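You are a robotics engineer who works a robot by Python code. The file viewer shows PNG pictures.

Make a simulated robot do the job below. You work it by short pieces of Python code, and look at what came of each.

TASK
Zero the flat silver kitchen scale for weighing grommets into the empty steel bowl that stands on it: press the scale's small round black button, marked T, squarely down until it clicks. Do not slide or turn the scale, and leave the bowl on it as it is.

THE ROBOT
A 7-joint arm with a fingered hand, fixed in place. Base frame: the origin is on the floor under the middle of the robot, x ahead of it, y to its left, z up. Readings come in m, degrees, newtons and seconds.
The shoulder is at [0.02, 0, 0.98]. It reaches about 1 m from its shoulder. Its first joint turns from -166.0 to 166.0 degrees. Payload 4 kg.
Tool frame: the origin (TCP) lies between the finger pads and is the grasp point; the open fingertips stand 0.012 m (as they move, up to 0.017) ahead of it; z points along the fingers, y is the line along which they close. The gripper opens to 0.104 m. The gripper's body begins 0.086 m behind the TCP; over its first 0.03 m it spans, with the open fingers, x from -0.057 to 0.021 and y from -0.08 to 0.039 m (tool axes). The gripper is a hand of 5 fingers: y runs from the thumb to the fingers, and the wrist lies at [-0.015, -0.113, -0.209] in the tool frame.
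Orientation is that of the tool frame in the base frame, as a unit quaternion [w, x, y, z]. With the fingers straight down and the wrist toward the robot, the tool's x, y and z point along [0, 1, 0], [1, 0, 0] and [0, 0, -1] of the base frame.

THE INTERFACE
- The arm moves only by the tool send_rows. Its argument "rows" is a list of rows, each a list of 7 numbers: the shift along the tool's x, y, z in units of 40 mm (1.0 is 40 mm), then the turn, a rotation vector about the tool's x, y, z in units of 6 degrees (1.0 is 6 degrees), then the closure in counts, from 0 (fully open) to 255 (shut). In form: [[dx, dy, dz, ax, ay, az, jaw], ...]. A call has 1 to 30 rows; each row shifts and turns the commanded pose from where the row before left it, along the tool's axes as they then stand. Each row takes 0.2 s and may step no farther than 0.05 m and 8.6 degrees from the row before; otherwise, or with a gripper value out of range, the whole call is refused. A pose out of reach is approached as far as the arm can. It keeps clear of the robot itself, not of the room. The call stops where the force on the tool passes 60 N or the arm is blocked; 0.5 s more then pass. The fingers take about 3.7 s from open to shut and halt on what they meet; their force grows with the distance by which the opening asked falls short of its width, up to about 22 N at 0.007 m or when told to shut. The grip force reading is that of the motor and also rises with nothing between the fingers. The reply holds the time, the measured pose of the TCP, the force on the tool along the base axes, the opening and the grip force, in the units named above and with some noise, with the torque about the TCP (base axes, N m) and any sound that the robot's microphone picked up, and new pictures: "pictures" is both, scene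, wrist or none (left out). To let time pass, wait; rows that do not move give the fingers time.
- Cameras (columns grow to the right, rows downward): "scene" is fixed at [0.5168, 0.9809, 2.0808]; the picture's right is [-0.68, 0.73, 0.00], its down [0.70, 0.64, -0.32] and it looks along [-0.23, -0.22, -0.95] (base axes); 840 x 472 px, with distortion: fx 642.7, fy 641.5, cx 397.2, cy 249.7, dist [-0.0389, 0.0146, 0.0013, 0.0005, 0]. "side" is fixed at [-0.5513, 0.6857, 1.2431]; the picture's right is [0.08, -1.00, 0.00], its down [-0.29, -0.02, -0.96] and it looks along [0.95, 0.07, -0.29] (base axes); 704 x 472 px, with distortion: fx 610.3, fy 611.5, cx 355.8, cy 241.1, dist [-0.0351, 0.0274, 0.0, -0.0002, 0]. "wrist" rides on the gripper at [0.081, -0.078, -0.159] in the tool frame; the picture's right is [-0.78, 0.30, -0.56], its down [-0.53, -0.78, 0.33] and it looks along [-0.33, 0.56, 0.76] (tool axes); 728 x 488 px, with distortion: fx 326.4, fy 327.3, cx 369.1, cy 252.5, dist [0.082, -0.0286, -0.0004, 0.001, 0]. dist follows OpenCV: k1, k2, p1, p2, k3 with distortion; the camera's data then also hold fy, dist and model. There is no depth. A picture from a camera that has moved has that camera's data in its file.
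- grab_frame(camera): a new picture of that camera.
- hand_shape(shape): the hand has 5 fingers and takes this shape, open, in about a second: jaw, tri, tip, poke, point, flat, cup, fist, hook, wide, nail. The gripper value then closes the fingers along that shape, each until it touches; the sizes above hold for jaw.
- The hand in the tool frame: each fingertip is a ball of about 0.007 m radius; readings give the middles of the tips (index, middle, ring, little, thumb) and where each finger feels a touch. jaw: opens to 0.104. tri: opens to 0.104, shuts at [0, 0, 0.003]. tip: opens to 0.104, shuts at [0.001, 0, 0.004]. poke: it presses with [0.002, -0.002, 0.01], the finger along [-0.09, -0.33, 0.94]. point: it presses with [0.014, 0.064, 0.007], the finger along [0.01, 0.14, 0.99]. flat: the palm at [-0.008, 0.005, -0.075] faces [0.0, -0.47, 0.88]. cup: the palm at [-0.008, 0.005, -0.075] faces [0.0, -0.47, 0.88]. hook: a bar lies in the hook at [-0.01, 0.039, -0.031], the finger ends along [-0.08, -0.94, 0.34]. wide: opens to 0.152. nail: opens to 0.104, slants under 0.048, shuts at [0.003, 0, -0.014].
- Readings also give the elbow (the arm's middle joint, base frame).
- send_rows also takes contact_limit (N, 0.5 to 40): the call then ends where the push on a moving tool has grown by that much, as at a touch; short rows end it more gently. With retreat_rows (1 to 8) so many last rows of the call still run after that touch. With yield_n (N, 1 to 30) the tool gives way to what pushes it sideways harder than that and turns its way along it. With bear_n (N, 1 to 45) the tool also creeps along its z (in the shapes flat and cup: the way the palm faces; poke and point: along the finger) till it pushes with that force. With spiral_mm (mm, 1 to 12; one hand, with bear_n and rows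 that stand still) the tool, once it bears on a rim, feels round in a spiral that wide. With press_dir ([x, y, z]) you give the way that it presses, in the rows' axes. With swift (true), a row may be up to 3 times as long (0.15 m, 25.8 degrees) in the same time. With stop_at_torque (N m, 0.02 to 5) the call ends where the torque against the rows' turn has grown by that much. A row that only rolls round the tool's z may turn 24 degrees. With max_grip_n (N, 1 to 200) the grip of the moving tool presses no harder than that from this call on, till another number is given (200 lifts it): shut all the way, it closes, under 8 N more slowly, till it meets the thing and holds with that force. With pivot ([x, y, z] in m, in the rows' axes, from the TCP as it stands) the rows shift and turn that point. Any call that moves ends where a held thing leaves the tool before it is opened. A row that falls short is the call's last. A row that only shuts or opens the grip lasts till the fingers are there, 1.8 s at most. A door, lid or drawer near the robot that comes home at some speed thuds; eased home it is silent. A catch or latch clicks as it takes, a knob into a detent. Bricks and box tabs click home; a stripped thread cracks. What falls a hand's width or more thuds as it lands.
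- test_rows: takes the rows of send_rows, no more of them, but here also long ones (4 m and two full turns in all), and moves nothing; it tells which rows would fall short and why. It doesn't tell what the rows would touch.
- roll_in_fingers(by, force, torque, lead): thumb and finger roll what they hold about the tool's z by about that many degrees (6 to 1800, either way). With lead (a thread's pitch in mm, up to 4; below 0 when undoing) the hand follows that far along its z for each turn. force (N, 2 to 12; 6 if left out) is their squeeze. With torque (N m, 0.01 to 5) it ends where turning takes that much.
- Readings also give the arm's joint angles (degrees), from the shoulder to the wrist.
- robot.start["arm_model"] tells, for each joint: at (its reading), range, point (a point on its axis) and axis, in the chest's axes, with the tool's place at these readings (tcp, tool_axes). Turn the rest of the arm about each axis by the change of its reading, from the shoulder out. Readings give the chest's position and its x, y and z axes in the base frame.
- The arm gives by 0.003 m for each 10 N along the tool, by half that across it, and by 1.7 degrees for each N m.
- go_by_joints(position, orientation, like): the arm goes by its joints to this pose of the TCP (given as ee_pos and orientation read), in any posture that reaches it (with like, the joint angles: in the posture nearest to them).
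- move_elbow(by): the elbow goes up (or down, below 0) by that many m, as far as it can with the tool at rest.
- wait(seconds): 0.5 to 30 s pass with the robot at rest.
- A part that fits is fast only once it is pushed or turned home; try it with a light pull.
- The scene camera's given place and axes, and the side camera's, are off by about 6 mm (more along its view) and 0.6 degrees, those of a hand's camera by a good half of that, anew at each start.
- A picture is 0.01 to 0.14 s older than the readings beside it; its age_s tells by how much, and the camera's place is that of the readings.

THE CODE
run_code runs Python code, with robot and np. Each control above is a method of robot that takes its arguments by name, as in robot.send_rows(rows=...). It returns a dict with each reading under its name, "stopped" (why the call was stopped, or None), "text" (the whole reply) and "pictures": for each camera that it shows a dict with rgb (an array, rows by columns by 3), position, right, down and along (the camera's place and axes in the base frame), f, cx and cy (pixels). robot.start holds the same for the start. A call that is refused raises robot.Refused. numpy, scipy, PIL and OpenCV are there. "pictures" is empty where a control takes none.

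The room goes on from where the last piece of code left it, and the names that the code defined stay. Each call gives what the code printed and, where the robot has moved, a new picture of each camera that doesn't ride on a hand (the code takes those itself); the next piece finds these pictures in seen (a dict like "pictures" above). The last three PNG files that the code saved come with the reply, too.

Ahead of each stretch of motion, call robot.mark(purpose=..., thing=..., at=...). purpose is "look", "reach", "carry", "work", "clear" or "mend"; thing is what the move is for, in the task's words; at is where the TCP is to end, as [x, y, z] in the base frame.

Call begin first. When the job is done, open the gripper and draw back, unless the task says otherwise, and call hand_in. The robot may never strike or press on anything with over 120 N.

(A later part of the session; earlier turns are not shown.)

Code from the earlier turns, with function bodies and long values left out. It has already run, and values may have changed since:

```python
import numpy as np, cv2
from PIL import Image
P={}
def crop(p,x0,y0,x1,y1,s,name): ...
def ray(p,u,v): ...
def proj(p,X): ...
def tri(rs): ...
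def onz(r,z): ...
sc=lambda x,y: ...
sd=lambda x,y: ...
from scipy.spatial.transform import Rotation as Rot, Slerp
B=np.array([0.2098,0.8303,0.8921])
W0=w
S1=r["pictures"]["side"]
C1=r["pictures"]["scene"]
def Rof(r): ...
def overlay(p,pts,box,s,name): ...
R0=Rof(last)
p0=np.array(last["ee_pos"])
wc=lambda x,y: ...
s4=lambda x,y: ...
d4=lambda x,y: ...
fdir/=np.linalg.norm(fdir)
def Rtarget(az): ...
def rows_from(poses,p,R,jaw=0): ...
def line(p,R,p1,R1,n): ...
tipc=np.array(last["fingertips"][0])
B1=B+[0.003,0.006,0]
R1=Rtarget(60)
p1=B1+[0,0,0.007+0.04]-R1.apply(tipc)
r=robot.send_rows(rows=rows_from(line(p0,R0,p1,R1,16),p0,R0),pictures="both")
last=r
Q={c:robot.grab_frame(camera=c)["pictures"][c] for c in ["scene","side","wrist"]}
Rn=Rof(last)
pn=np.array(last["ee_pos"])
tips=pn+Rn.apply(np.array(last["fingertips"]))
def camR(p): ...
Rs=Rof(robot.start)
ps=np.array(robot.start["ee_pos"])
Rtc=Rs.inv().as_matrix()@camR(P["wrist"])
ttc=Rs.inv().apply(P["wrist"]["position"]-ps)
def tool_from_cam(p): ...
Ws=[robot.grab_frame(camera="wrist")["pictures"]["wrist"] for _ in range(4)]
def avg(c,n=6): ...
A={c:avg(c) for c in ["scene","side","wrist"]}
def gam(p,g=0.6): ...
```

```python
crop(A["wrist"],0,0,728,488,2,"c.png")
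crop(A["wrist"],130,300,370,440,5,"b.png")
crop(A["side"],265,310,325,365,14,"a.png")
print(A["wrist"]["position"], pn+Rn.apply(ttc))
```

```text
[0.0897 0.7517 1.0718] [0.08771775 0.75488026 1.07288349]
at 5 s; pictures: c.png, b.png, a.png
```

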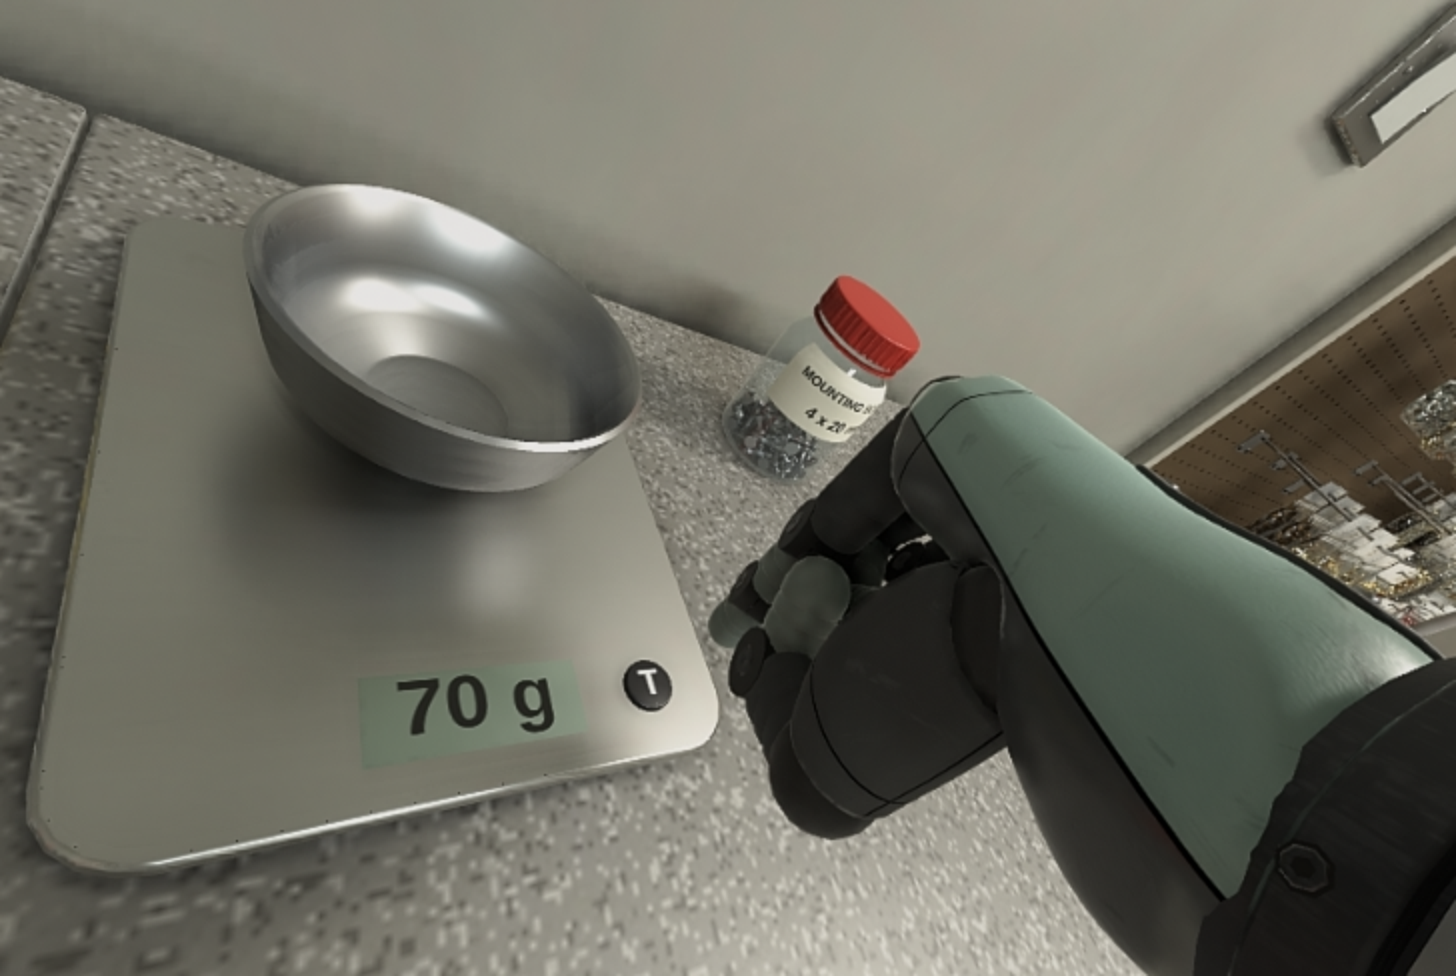

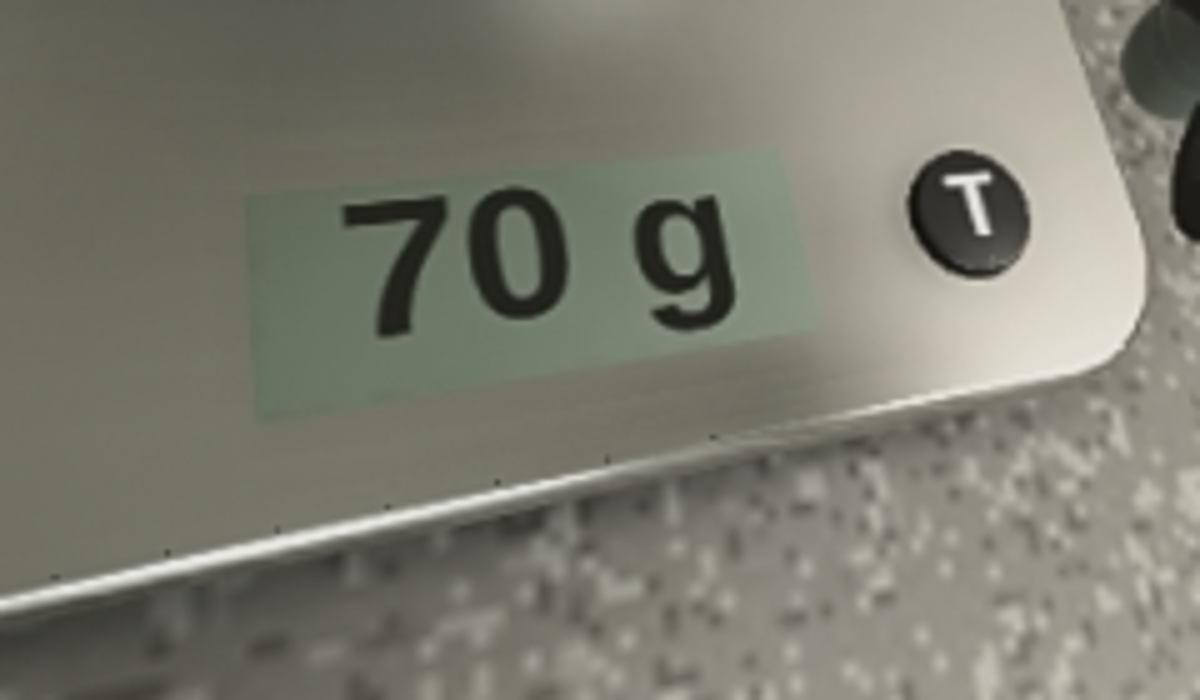

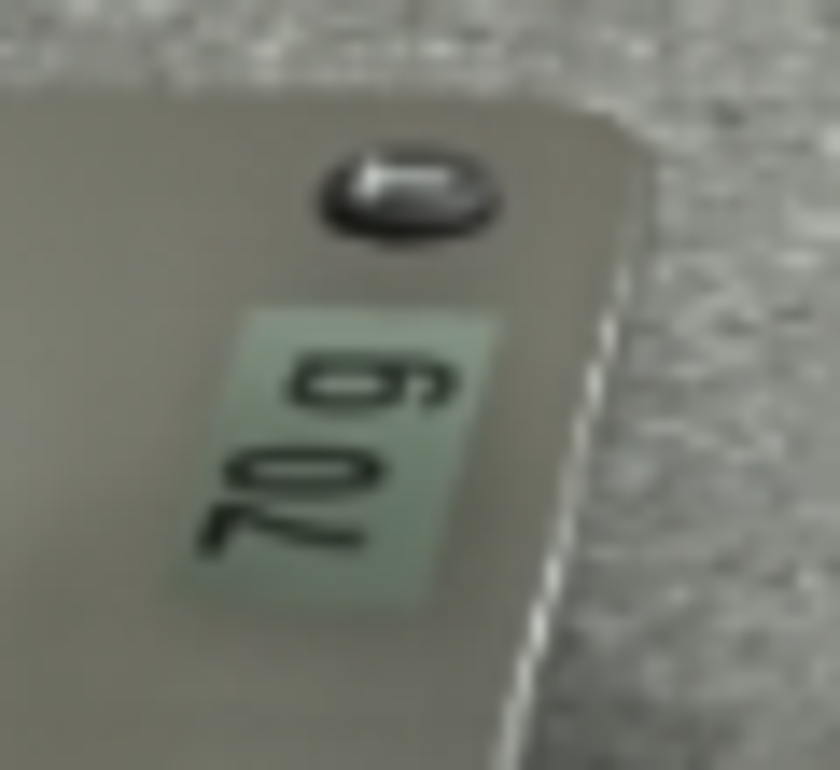

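```python
from scipy.optimize import least_squares
def cp(x0,y0,s): return lambda x,y:(x0+(x+.5)/s-.5,y0+(y+.5)/s-.5)
w5=cp(130,300,5); w7=cp(270,260,7); s14=cp(265,310,14); s14b=cp(270,265,14); c14=cp(415,245,14)
obs={
"btn":{"scene":sc(176,426),"side":s14(410,185),"w1":w7(383,575)},
"d1":{"scene":sc(193,346),"side":s14(505,312),"w1":w5(820,328)},
"d2":{"scene":c14(657,497),"side":s14(246,305),"w1":w5(777,148)},
"d3":{"scene":c14(925,175),"side":s14(168,603),"w1":w5(246,197)},
"d4":{"scene":c14(790,68),"side":s14(428,612),"w1":w5(259,423)},
"corner":{"scene":s4(65,650),"side":d4(867,71),"w0":wc(621,314)},
"a":{"scene":s4(650,297),"side":d4(749,337),"w0":wc(133,660)},
"b":{"scene":s4(482,487),"side":d4(705,209),"w0":wc(322,427)},
"c":{"scene":s4(598,581),"side":d4(522,208),"w0":wc(147,337)},
"d":{"scene":s4(766,386),"side":d4(541,336)},
"e":{"scene":s4(933,75),"side":d4(723,599)},
"f":{"scene":s4(745,225),"side":d4(739,411)},
"g":{"scene":s4(842,331),"side":d4(519,393)},
"h":{"scene":s4(1030,176),"side":d4(469,576)},
"tip":{"side":s14b(379,360),"w1":w7(664,370)},
"thumb":{"side":cp(245,250,9)(550,135),"w1":w7(975,240)},
}
cams={"scene":P["scene"],"side":P["side"],"w0":W0,"w1":A["wrist"]}
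names=list(obs)
X0=np.array([tri([ray(cams[c],*uv) for c,uv in obs[n].items()])[0] for n in names])
def pert(p,v):
    q={k:p[k] for k in p if k!="rgb"}; M=camR(p); M2=M@Rot.from_rotvec(v[3:]).as_matrix()
    q["position"]=p["position"]+M@v[:3]; q["right"],q["down"],q["along"]=M2.T; return q
pt,Rt=tool_from_cam(A["wrist"]); ft=np.array(last["fingertips"])
def getc(x):
    c={"scene":pert(cams["scene"],x[0:6]),"side":pert(cams["side"],x[6:12]),"w0":pert(cams["w0"],x[12:18]),"w1":pert(cams["w1"],x[12:18])}
    c["w1"]["position"]=c["w1"]["position"]+x[18:21]; return c
def res(x):
    c=getc(x); X=dict(zip(names,x[21:].reshape(-1,3))); r=[]
    for n in names:
        for k,uv in obs[n].items(): r+=list((proj(c[k],X[n])[0]-uv)/(1.0 if n=="thumb" else 0.4))
    sg=np.array([.004,.004,.008,.007,.007,.007])
    r+=list(x[0:6]/sg)+list(x[6:12]/sg)+list(x[12:18]/sg/0.55)+list(x[18:21]/0.002)
    r+=list((X["tip"]-(pt+x[18:21]+Rt.apply(ft[0])))/0.001)+list((X["thumb"]-(pt+x[18:21]+Rt.apply(ft[4])))/0.002)
    z=[X[n][2] for n in "abcdefgh"]; r+=list((z-np.mean(z))/0.0003)
    z=[X[n][2] for n in ["d1","d2","d3","d4"]]; r+=list((z-np.mean(z))/0.0002)
    return np.array(r)
sol=least_squares(res,np.r_[np.zeros(21),X0.ravel()],x_scale=0.001)
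X=dict(zip(names,sol.x[21:].reshape(-1,3)))
print(sol.cost,len(sol.fun)-len(sol.x)); print(sol.x[:21].round(4))
for n in names: print(n,X[n].round(4))
D=X["btn"]-X["tip"]; print("btn-tip",D.round(4))
Cv=np.linalg.inv(sol.jac.T@sol.jac); L=np.zeros((3,len(sol.x))); L[:,21:24]=np.eye(3); i=21+3*names.index("tip"); L[:,i:i+3]=-np.eye(3)
print(np.sqrt(np.diag(L@Cv@L.T))); print(sol.fun.round(1))
```

```text
11.462335831738695 52
[ 0.0012  0.0006  0.0061 -0.0028  0.0014  0.0046 -0.0036 -0.0009 -0.0022
 -0.0008 -0.0015  0.0013 -0.0027  0.0014  0.0009  0.0001  0.0007 -0.0031
 -0.0012  0.0004  0.0019]
btn [0.2114 0.8348 0.8912]
d1 [0.1869 0.8217 0.8895]
d2 [0.1858 0.8459 0.8895]
d3 [0.1261 0.8425 0.8894]
d4 [0.1273 0.819  0.8894]
corner [0.5876 0.5234 0.8686]
a [0.2693 0.6057 0.8708]
b [0.395  0.6141 0.8708]
c [0.3904 0.6895 0.8709]
d [0.2643 0.6812 0.8709]
e [0.0844 0.6282 0.8709]
f [0.2091 0.6141 0.8708]
g [0.2177 0.6889 0.8708]
h [0.0926 0.7026 0.8709]
tip [0.2098 0.8289 0.94  ]
thumb [0.2024 0.8148 0.981 ]
btn-tip [ 0.0016  0.0059 -0.0488]
[0.00102699 0.00062921 0.00104837]
[-0.8 -0.3  0.3  0.4 -0.1 -0.4  0.1 -0.2 -0.3  0.4  0.2  0.1  0.6 -0.2
  1.   1.1  0.3 -0.5 -0.3 -0.1 -1.2 -0.4  0.   0.5 -0.3  0.6 -0.7 -1.3
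 -0.3  0.3 -0.3 -0.3 -0.1  0.1 -0.2 -0.1 -0.2 -0.3  0.3 -0.  -0.2 -0.2
  0.  -0.4 -0.2 -0.2  0.1 -0.1  0.8  0.6 -0.2 -0.2  0.3  0.4  0.4  0.5
  0.5  0.2 -0.5 -0.  -0.2  0.4 -0.  -0.4 -0.2 -0.3  0.3  0.   0.2 -0.3
  0.2  0.3  0.2  0.1  0.8  0.5 -0.1 -0.3 -0.1 -0.8 -0.3  0.4  0.3  0.1
  0.8 -0.4  0.2  0.7 -0.9 -0.2 -0.3 -0.1 -0.2  0.2 -1.2  0.6  0.2  0.
  0.2 -0.8 -0.6  0.2  0.9  0.4  0.1  0.4  0.5  0.6  0.6 -0.1 -0.2  0.2
  0.2  0.2 -0.2 -0.2  0.1  0.1  0.1  0.  -0.2]
at 5 s; pictures: none, as the robot has not moved
```

```python
d=np.array([D[0],D[1],D[2]+0.007+0.010])
p2=p1+d
robot.mark(purpose="reach",thing="the scale's round black T button",at=[float(v) for v in p2])
r=robot.send_rows(rows=rows_from(line(p1,R1,p2,R1,5),p1,R1)); print(r["text"]); last=r; print(p2)
A2={c:avg(c,4) for c in ["scene","side","wrist"]}
pt2,Rt2=tool_from_cam(A2["wrist"]); print(pt2,pt2-pt,d)
c=getc(sol.x)
tip2=X["tip"]+(pt2+Rt2.apply(last["fingertips"][0]))-(pt+Rt.apply(ft[0])); print(tip2,X["btn"]-tip2)
cs=dict(c["side"]); cs["rgb"]=gam(A2["side"])["rgb"]
cw=pert(A2["wrist"],sol.x[12:18]); cw["position"]=cw["position"]+sol.x[18:21]; cw["rgb"]=gam(A2["wrist"])["rgb"]
overlay(cs,[(tip2,0.007),(X["btn"],0.0085)],(270,280,330,340),14,"a.png")
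overlay(cw,[(tip2,0.007),(X["btn"],0.0085)],(290,260,440,380),7,"c.png")
```

```text
clock: 6.7
ee_pos: [0.2125, 0.8362, 0.9098]
orientation: [0.001, 0.255, 0.951, 0.173]
contact_force: [-0.5, 0.3, 0.5]
moment: [0.01, -0.02, -0.01]
width: 0.0001
finger_force: 0.1
shape: poke
fingertips: [[0.0029, -0.0005, 0.0028], [-0.0092, -0.0049, -0.0472], [-0.0253, -0.0075, -0.0561], [-0.0369, -0.0083, -0.0623], [0.006, -0.0034, -0.0408]]
joint angles: [-84.0, 57.5, -12.0, 51.1, -17.1, 18.3, 38.1]
elbow: [0.053, 0.3191, 1.1859]
joints allow a turn about the tool's z of: [50.0, -70.0]
chest position: [-0.0008, -0.0004, 0.9793]
chest axes: [[1.0, 0.0, 0.0], [0.0, 1.0, 0.0], [0.0, 0.0, 1.0]]
[0.2113759  0.83459057 0.90900052]
[0.21322515 0.83333558 0.9093254 ] [ 4.03436404e-05  6.89981721e-03 -3.09232516e-02] [ 0.00162069  0.00593126 -0.03181096]
[0.20982004 0.83575931 0.90904906] [ 0.00158787 -0.00096648 -0.01789359]
at 7 s; pictures: scene, side, a.png, c.png
```

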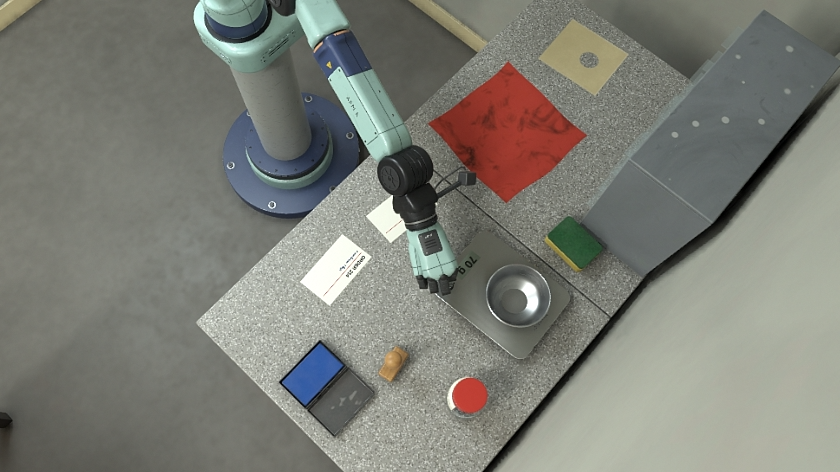

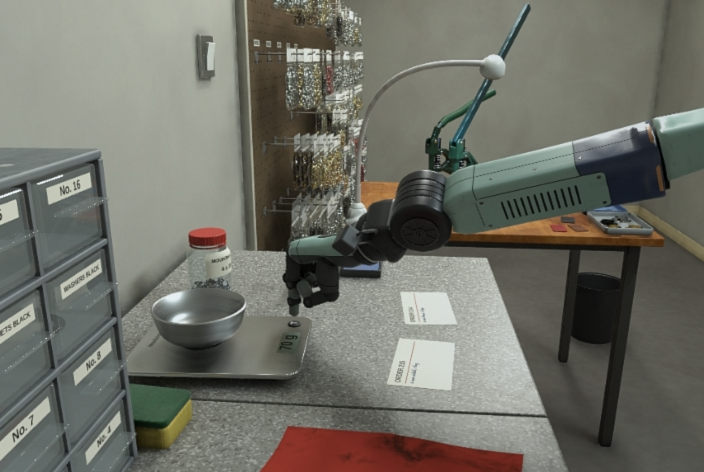

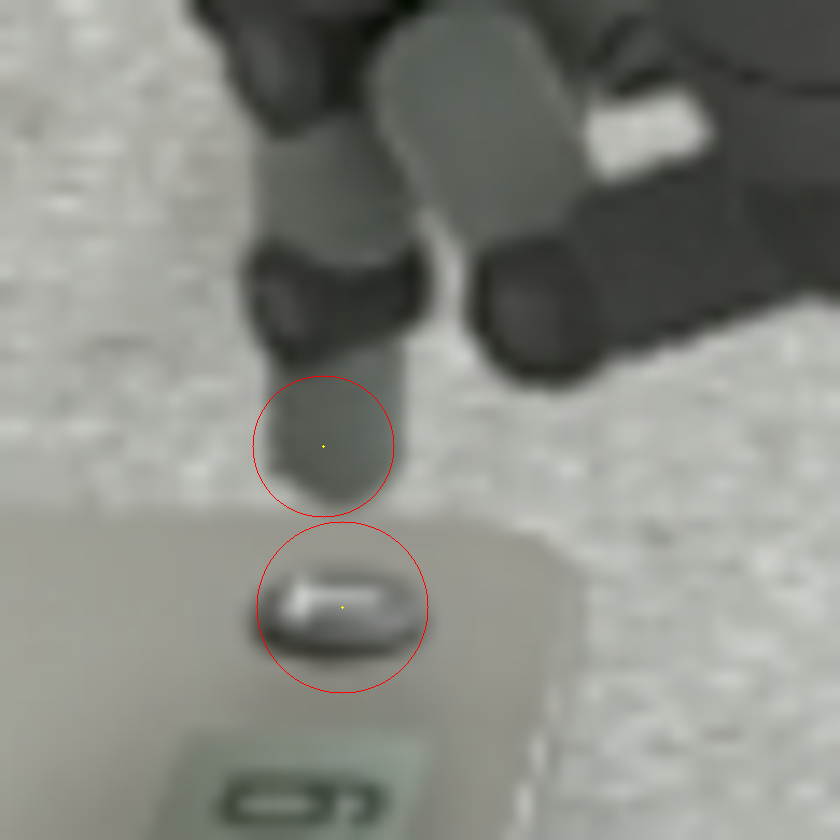

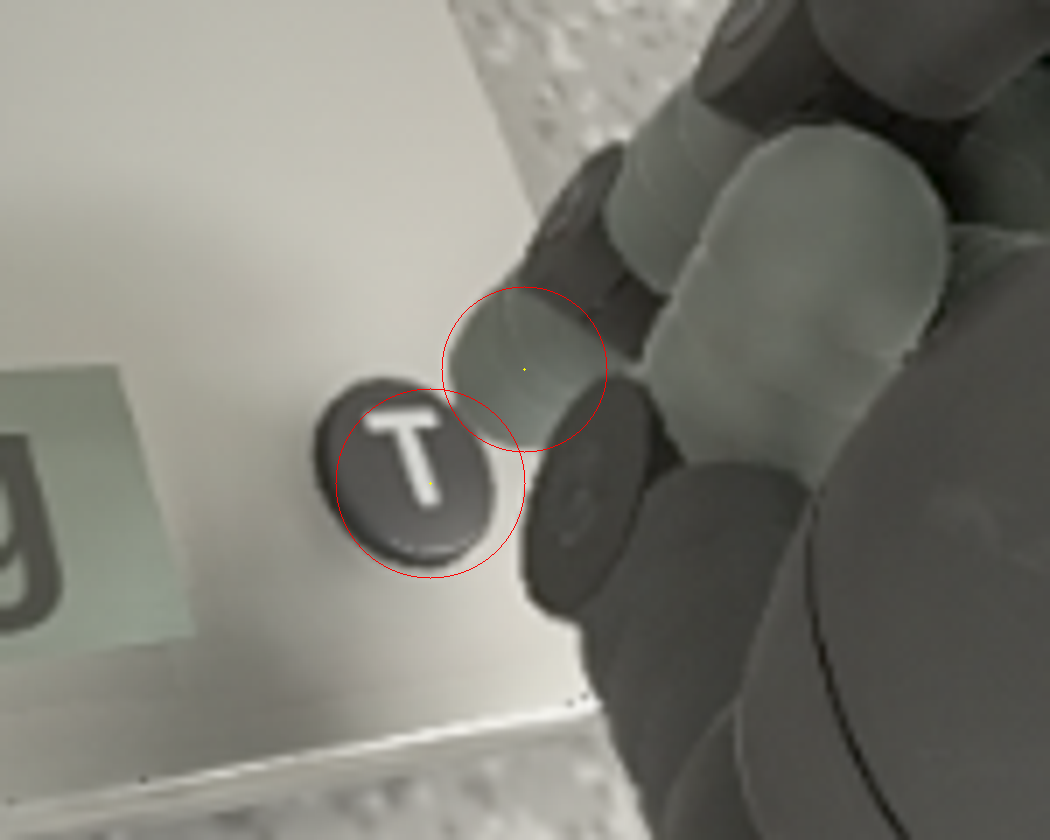

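```python
cw2=dict(c["w1"]); cw2["position"]=cw2["position"]+d
bb=onz(ray(cw2,*cp(290,260,7)(410,469)),X["btn"][2]); off=bb-(X["tip"]+d); print("button - tip",off.round(4))
assert np.hypot(*off[:2])<0.0025
z=0;poses=[]
for s in [-0.0025]*3+[-0.001]*11+[0.008,0.012]:
    z+=s; poses.append((p2+[0,0,z],R1))
robot.mark(purpose="work",thing="the scale's round black T button",at=[float(v) for v in p2+[0,0,-0.013]])
r=robot.send_rows(rows=rows_from(poses,p2,R1),contact_limit=6,retreat_rows=2,pictures="both"); print(r["text"]); print(r["stopped"]); last=r
w=robot.grab_frame(camera="wrist")["pictures"]["wrist"]; crop(w,0,0,728,488,2,"c.png")
```

```text
button - tip [-0.0009 -0.     -0.017 ]
clock: 11.0
ee_pos: [0.2108, 0.8343, 0.9173]
orientation: [0.001, 0.255, 0.951, 0.173]
contact_force: [-1.2, 0.3, -0.3]
moment: [-0.01, 0.01, -0.01]
width: 0.0001
finger_force: 0.1
shape: poke
fingertips: [[0.0023, 0.0008, 0.0027], [-0.0092, -0.0049, -0.0472], [-0.0253, -0.0075, -0.0561], [-0.0369, -0.0083, -0.0623], [0.006, -0.0034, -0.0408]]
joint angles: [-83.9, 57.1, -11.7, 50.7, -17.0, 19.0, 37.6]
elbow: [0.0526, 0.3161, 1.1883]
joints allow a turn about the tool's z of: [50.0, -70.0]
a touch in row 14; it went on from row 15
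chest position: [-0.0008, -0.0004, 0.9793]
chest axes: [[1.0, 0.0, 0.0], [0.0, 1.0, 0.0], [0.0, 0.0, 1.0]]
heard: click
None
at 11 s; pictures: scene, side, c.png
```

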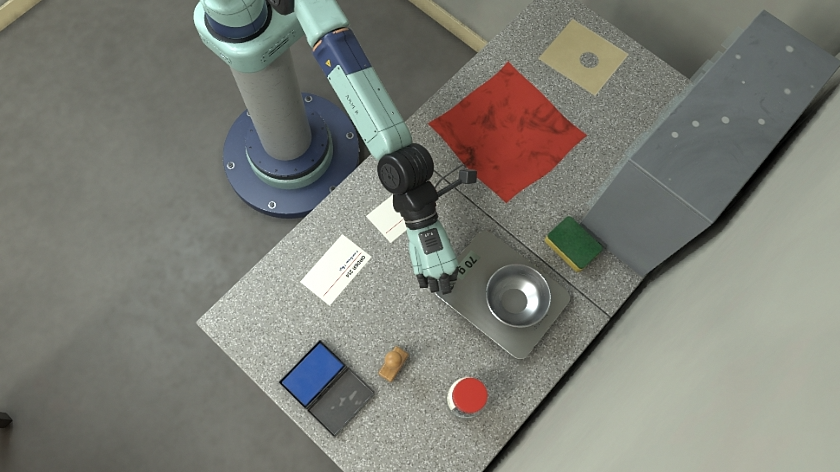

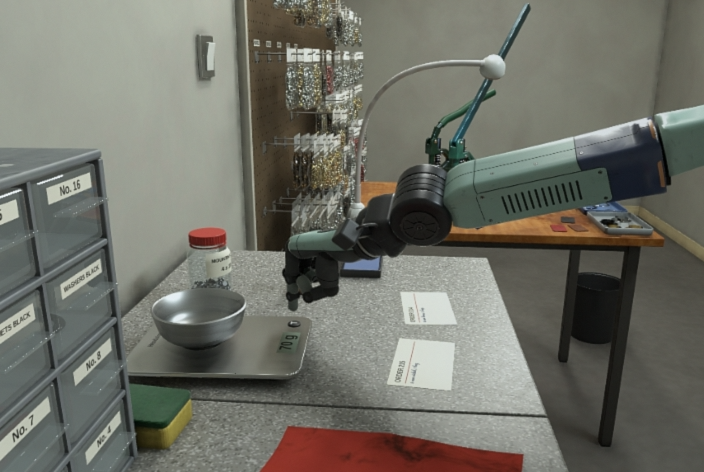

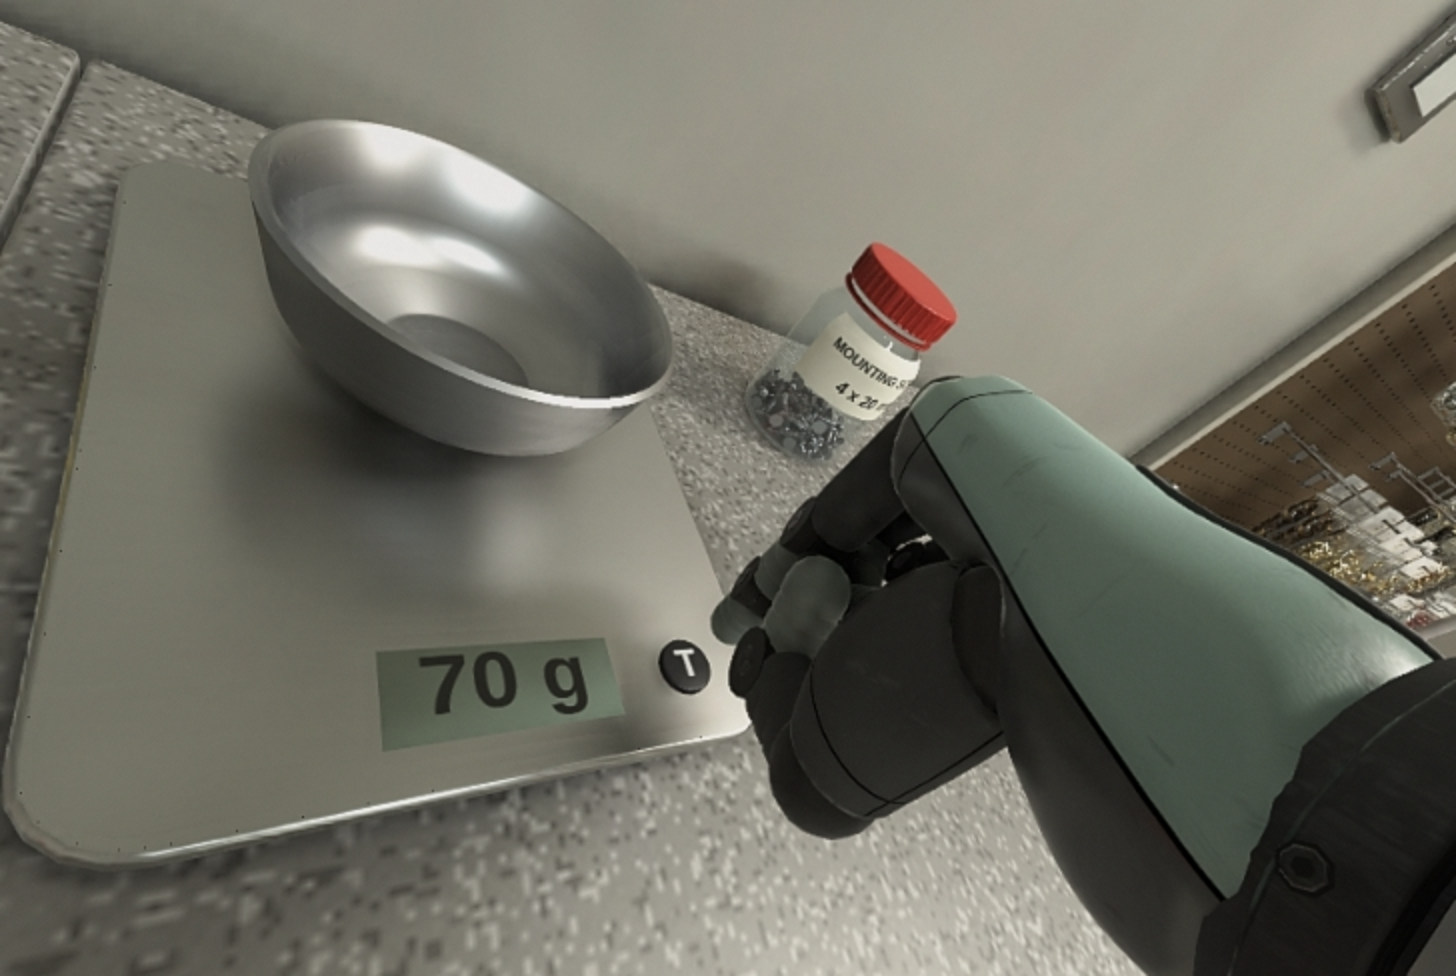

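```python
r=robot.wait(seconds=1.5); print(r["text"]); last=r
w=robot.grab_frame(camera="wrist")["pictures"]["wrist"]; crop(w,0,0,728,488,2,"c.png")
```

```text
clock: 12.5
ee_pos: [0.2109, 0.8344, 0.917]
orientation: [0.001, 0.255, 0.951, 0.173]
contact_force: [0.1, 0.4, -0.3]
mean force: [-0.09, 0.0, 0.0]
moment: [-0.03, 0.04, 0.0]
width: 0.0001
finger_force: 0.1
shape: poke
fingertips: [[0.0023, 0.0008, 0.0027], [-0.0092, -0.0049, -0.0472], [-0.0253, -0.0075, -0.0561], [-0.0369, -0.0083, -0.0623], [0.006, -0.0034, -0.0408]]
joint angles: [-83.9, 57.1, -11.7, 50.7, -17.0, 19.0, 37.7]
elbow: [0.0543, 0.3163, 1.1869]
chest position: [-0.0008, -0.0004, 0.9793]
chest axes: [[1.0, 0.0, 0.0], [0.0, 1.0, 0.0], [0.0, 0.0, 1.0]]
at 13 s; pictures: scene, side, c.png
```

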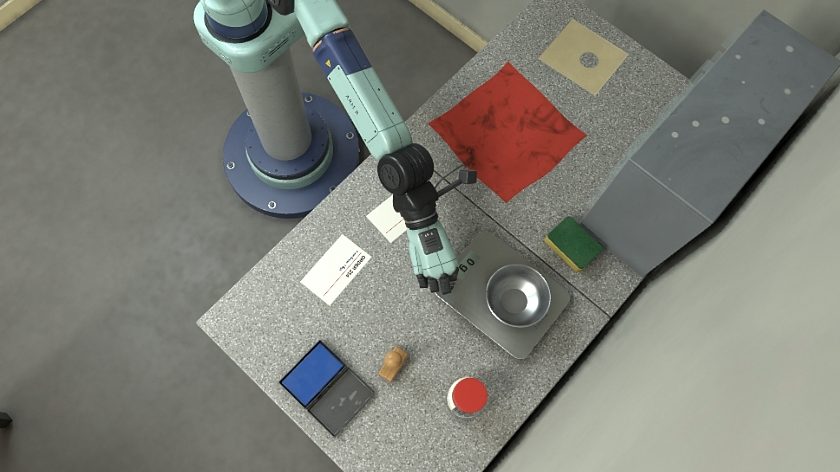

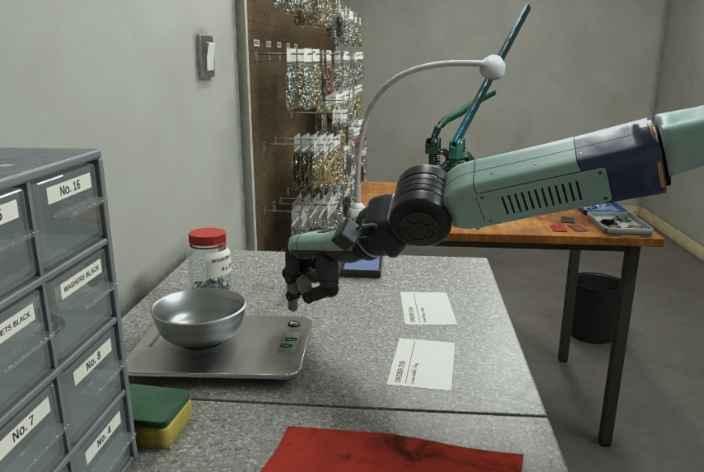

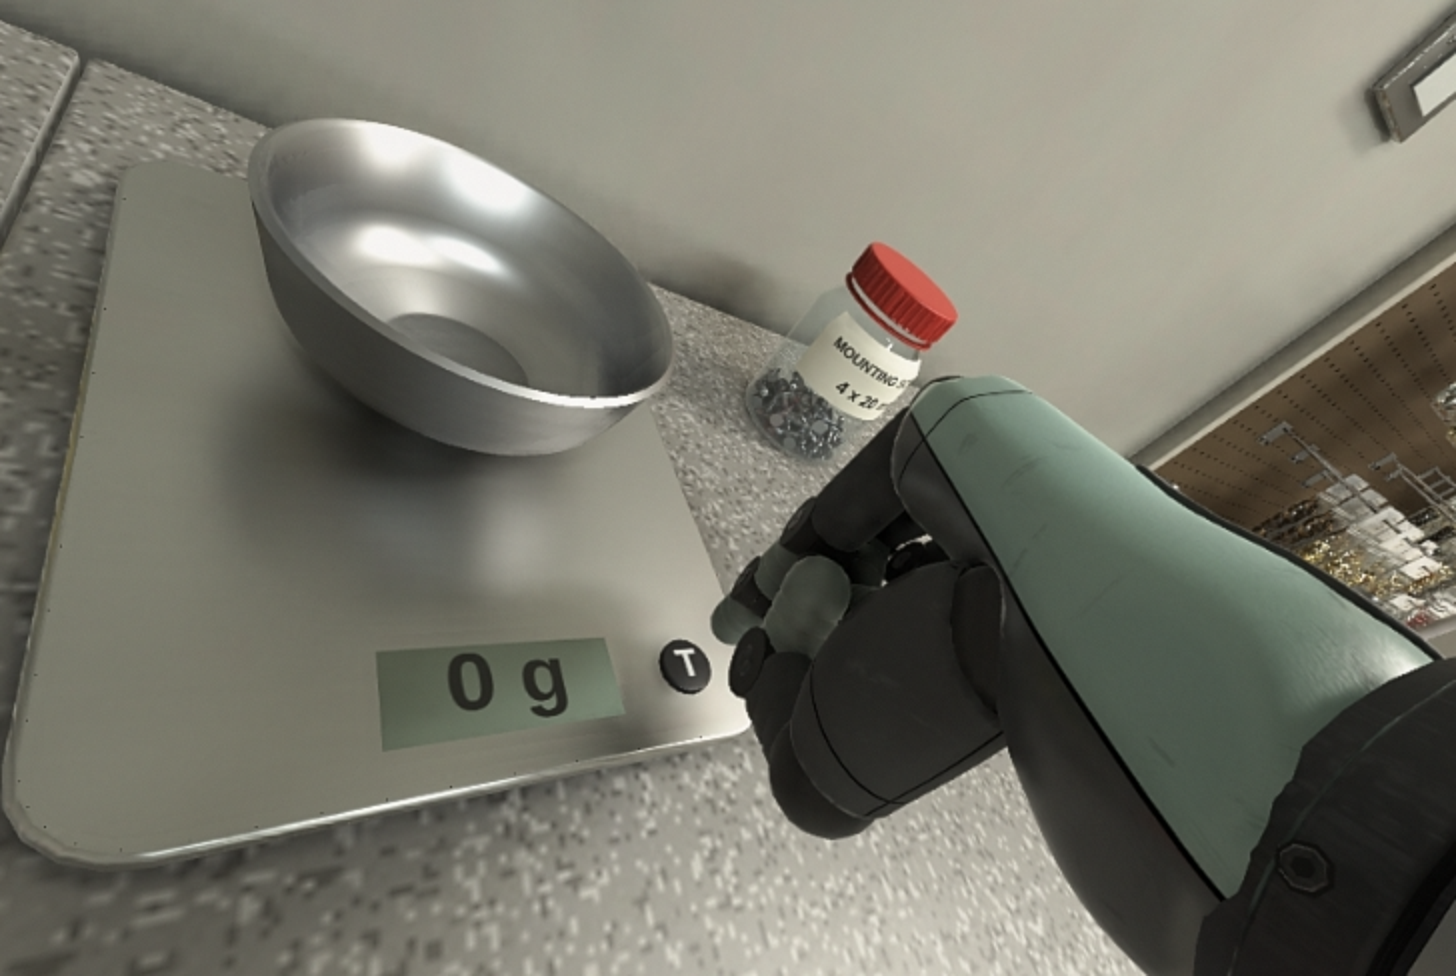

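```python
p3=np.array(last["ee_pos"]); p4=p3+[0.0,-0.13,0.15]
robot.mark(purpose="clear",thing="the kitchen scale",at=[float(v) for v in p4])
r=robot.send_rows(rows=rows_from(line(p3,R1,p4,R1,8),p3,R1)); print(r["text"])
r=robot.hand_shape(shape="jaw"); print(r["text"])
E={c:avg(c,3) for c in ["scene","side"]}
crop(E["scene"],420,215,590,370,6,"a.png")
crop(E["side"],110,270,330,400,5,"b.png")
```

```text
clock: 14.6
ee_pos: [0.2122, 0.7046, 1.067]
orientation: [0.001, 0.256, 0.951, 0.172]
contact_force: [0.1, 0.3, -0.7]
moment: [0.0, 0.01, 0.03]
width: 0.0001
finger_force: 0.0
shape: poke
fingertips: [[0.0023, 0.0008, 0.0027], [-0.0092, -0.0049, -0.0472], [-0.0253, -0.0075, -0.0561], [-0.0369, -0.0083, -0.0623], [0.006, -0.0034, -0.0408]]
joint angles: [-81.8, 29.0, -8.4, 74.5, -16.9, 22.0, 30.9]
elbow: [0.043, 0.1809, 1.3131]
joints allow a turn about the tool's z of: [100.0, -110.0]
chest position: [-0.0008, -0.0004, 0.9793]
chest axes: [[1.0, 0.0, 0.0], [0.0, 1.0, 0.0], [0.0, 0.0, 1.0]]
clock: 15.5
ee_pos: [0.2122, 0.7048, 1.0671]
orientation: [0.0, 0.255, 0.951, 0.173]
contact_force: [0.2, 0.1, -0.5]
moment: [-0.02, -0.01, 0.0]
width: 0.0953
finger_force: 0.0
shape: jaw
fingertips: [[0.0053, 0.0539, 0.0053], [-0.0117, 0.0521, 0.0038], [-0.0276, 0.051, 0.0022], [-0.0439, 0.0489, -0.0153], [0.0002, -0.0575, 0.0025]]
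joint angles: [-81.7, 29.0, -8.4, 74.5, -16.9, 22.1, 30.8]
elbow: [0.043, 0.1809, 1.3131]
chest position: [-0.0008, -0.0004, 0.9793]
chest axes: [[1.0, 0.0, 0.0], [0.0, 1.0, 0.0], [0.0, 0.0, 1.0]]
at 16 s; pictures: scene, side, a.png, b.png
```

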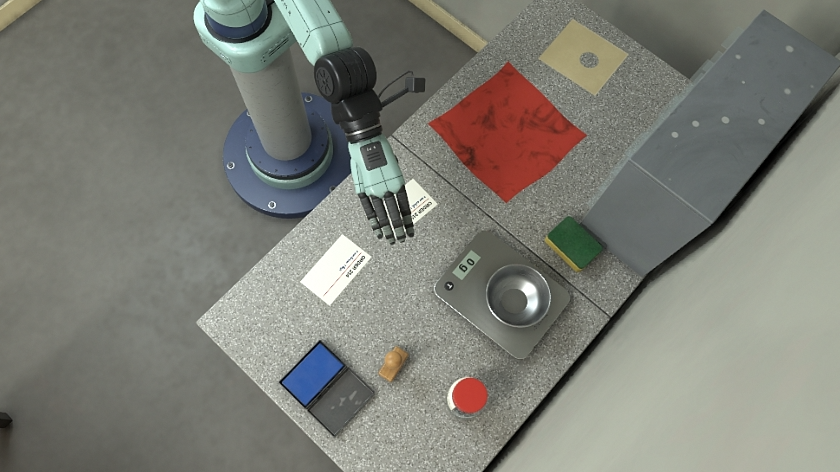

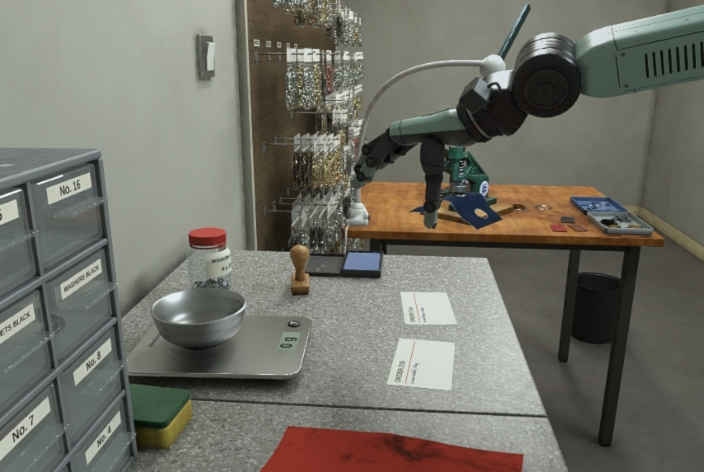

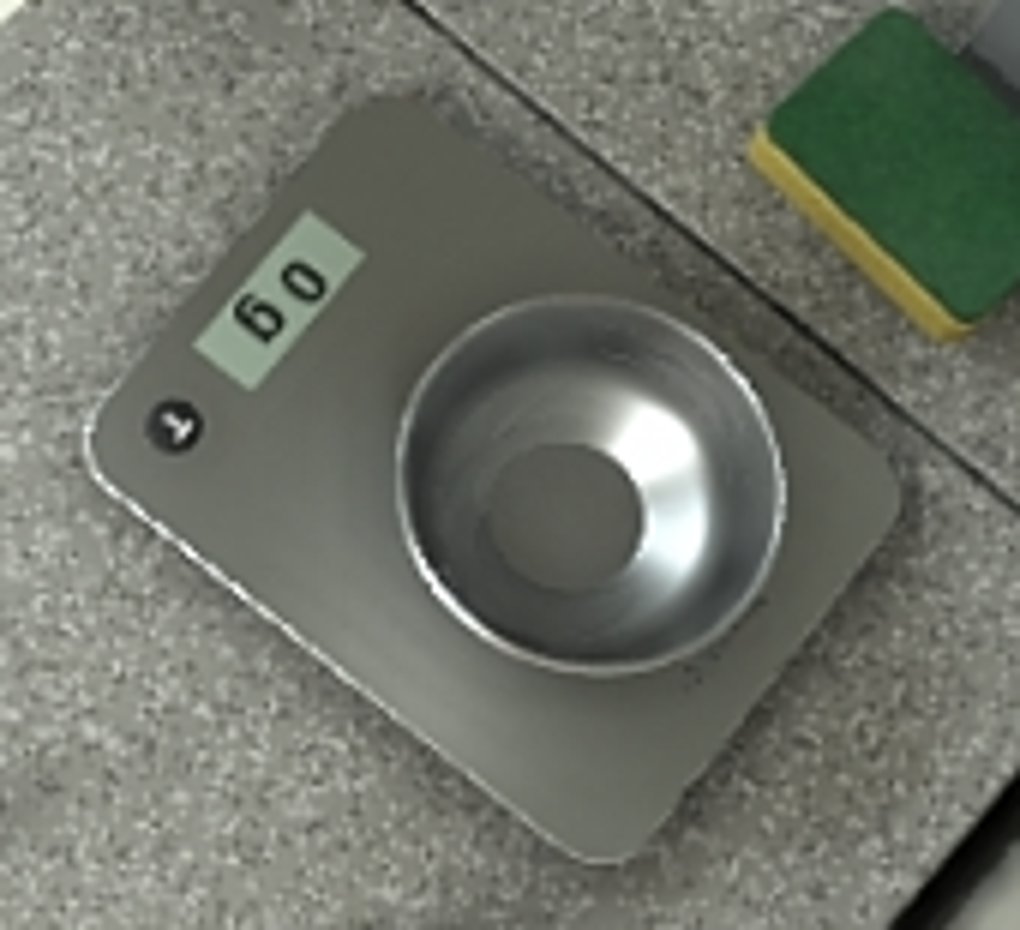

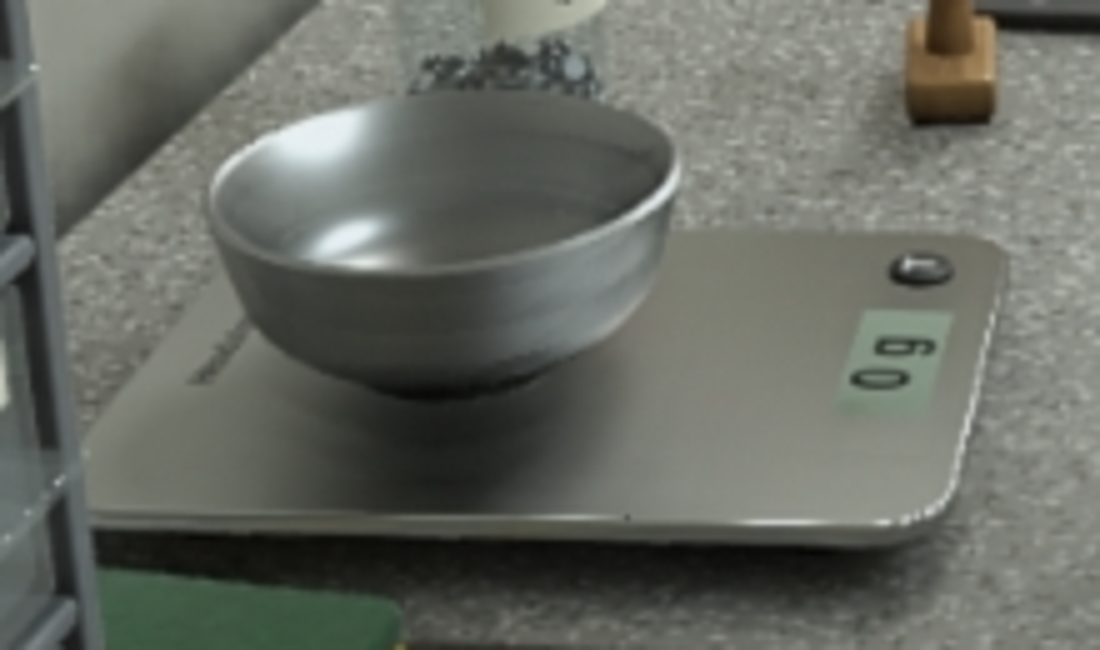

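Request:
hand_in()

```text
Handed in.
```

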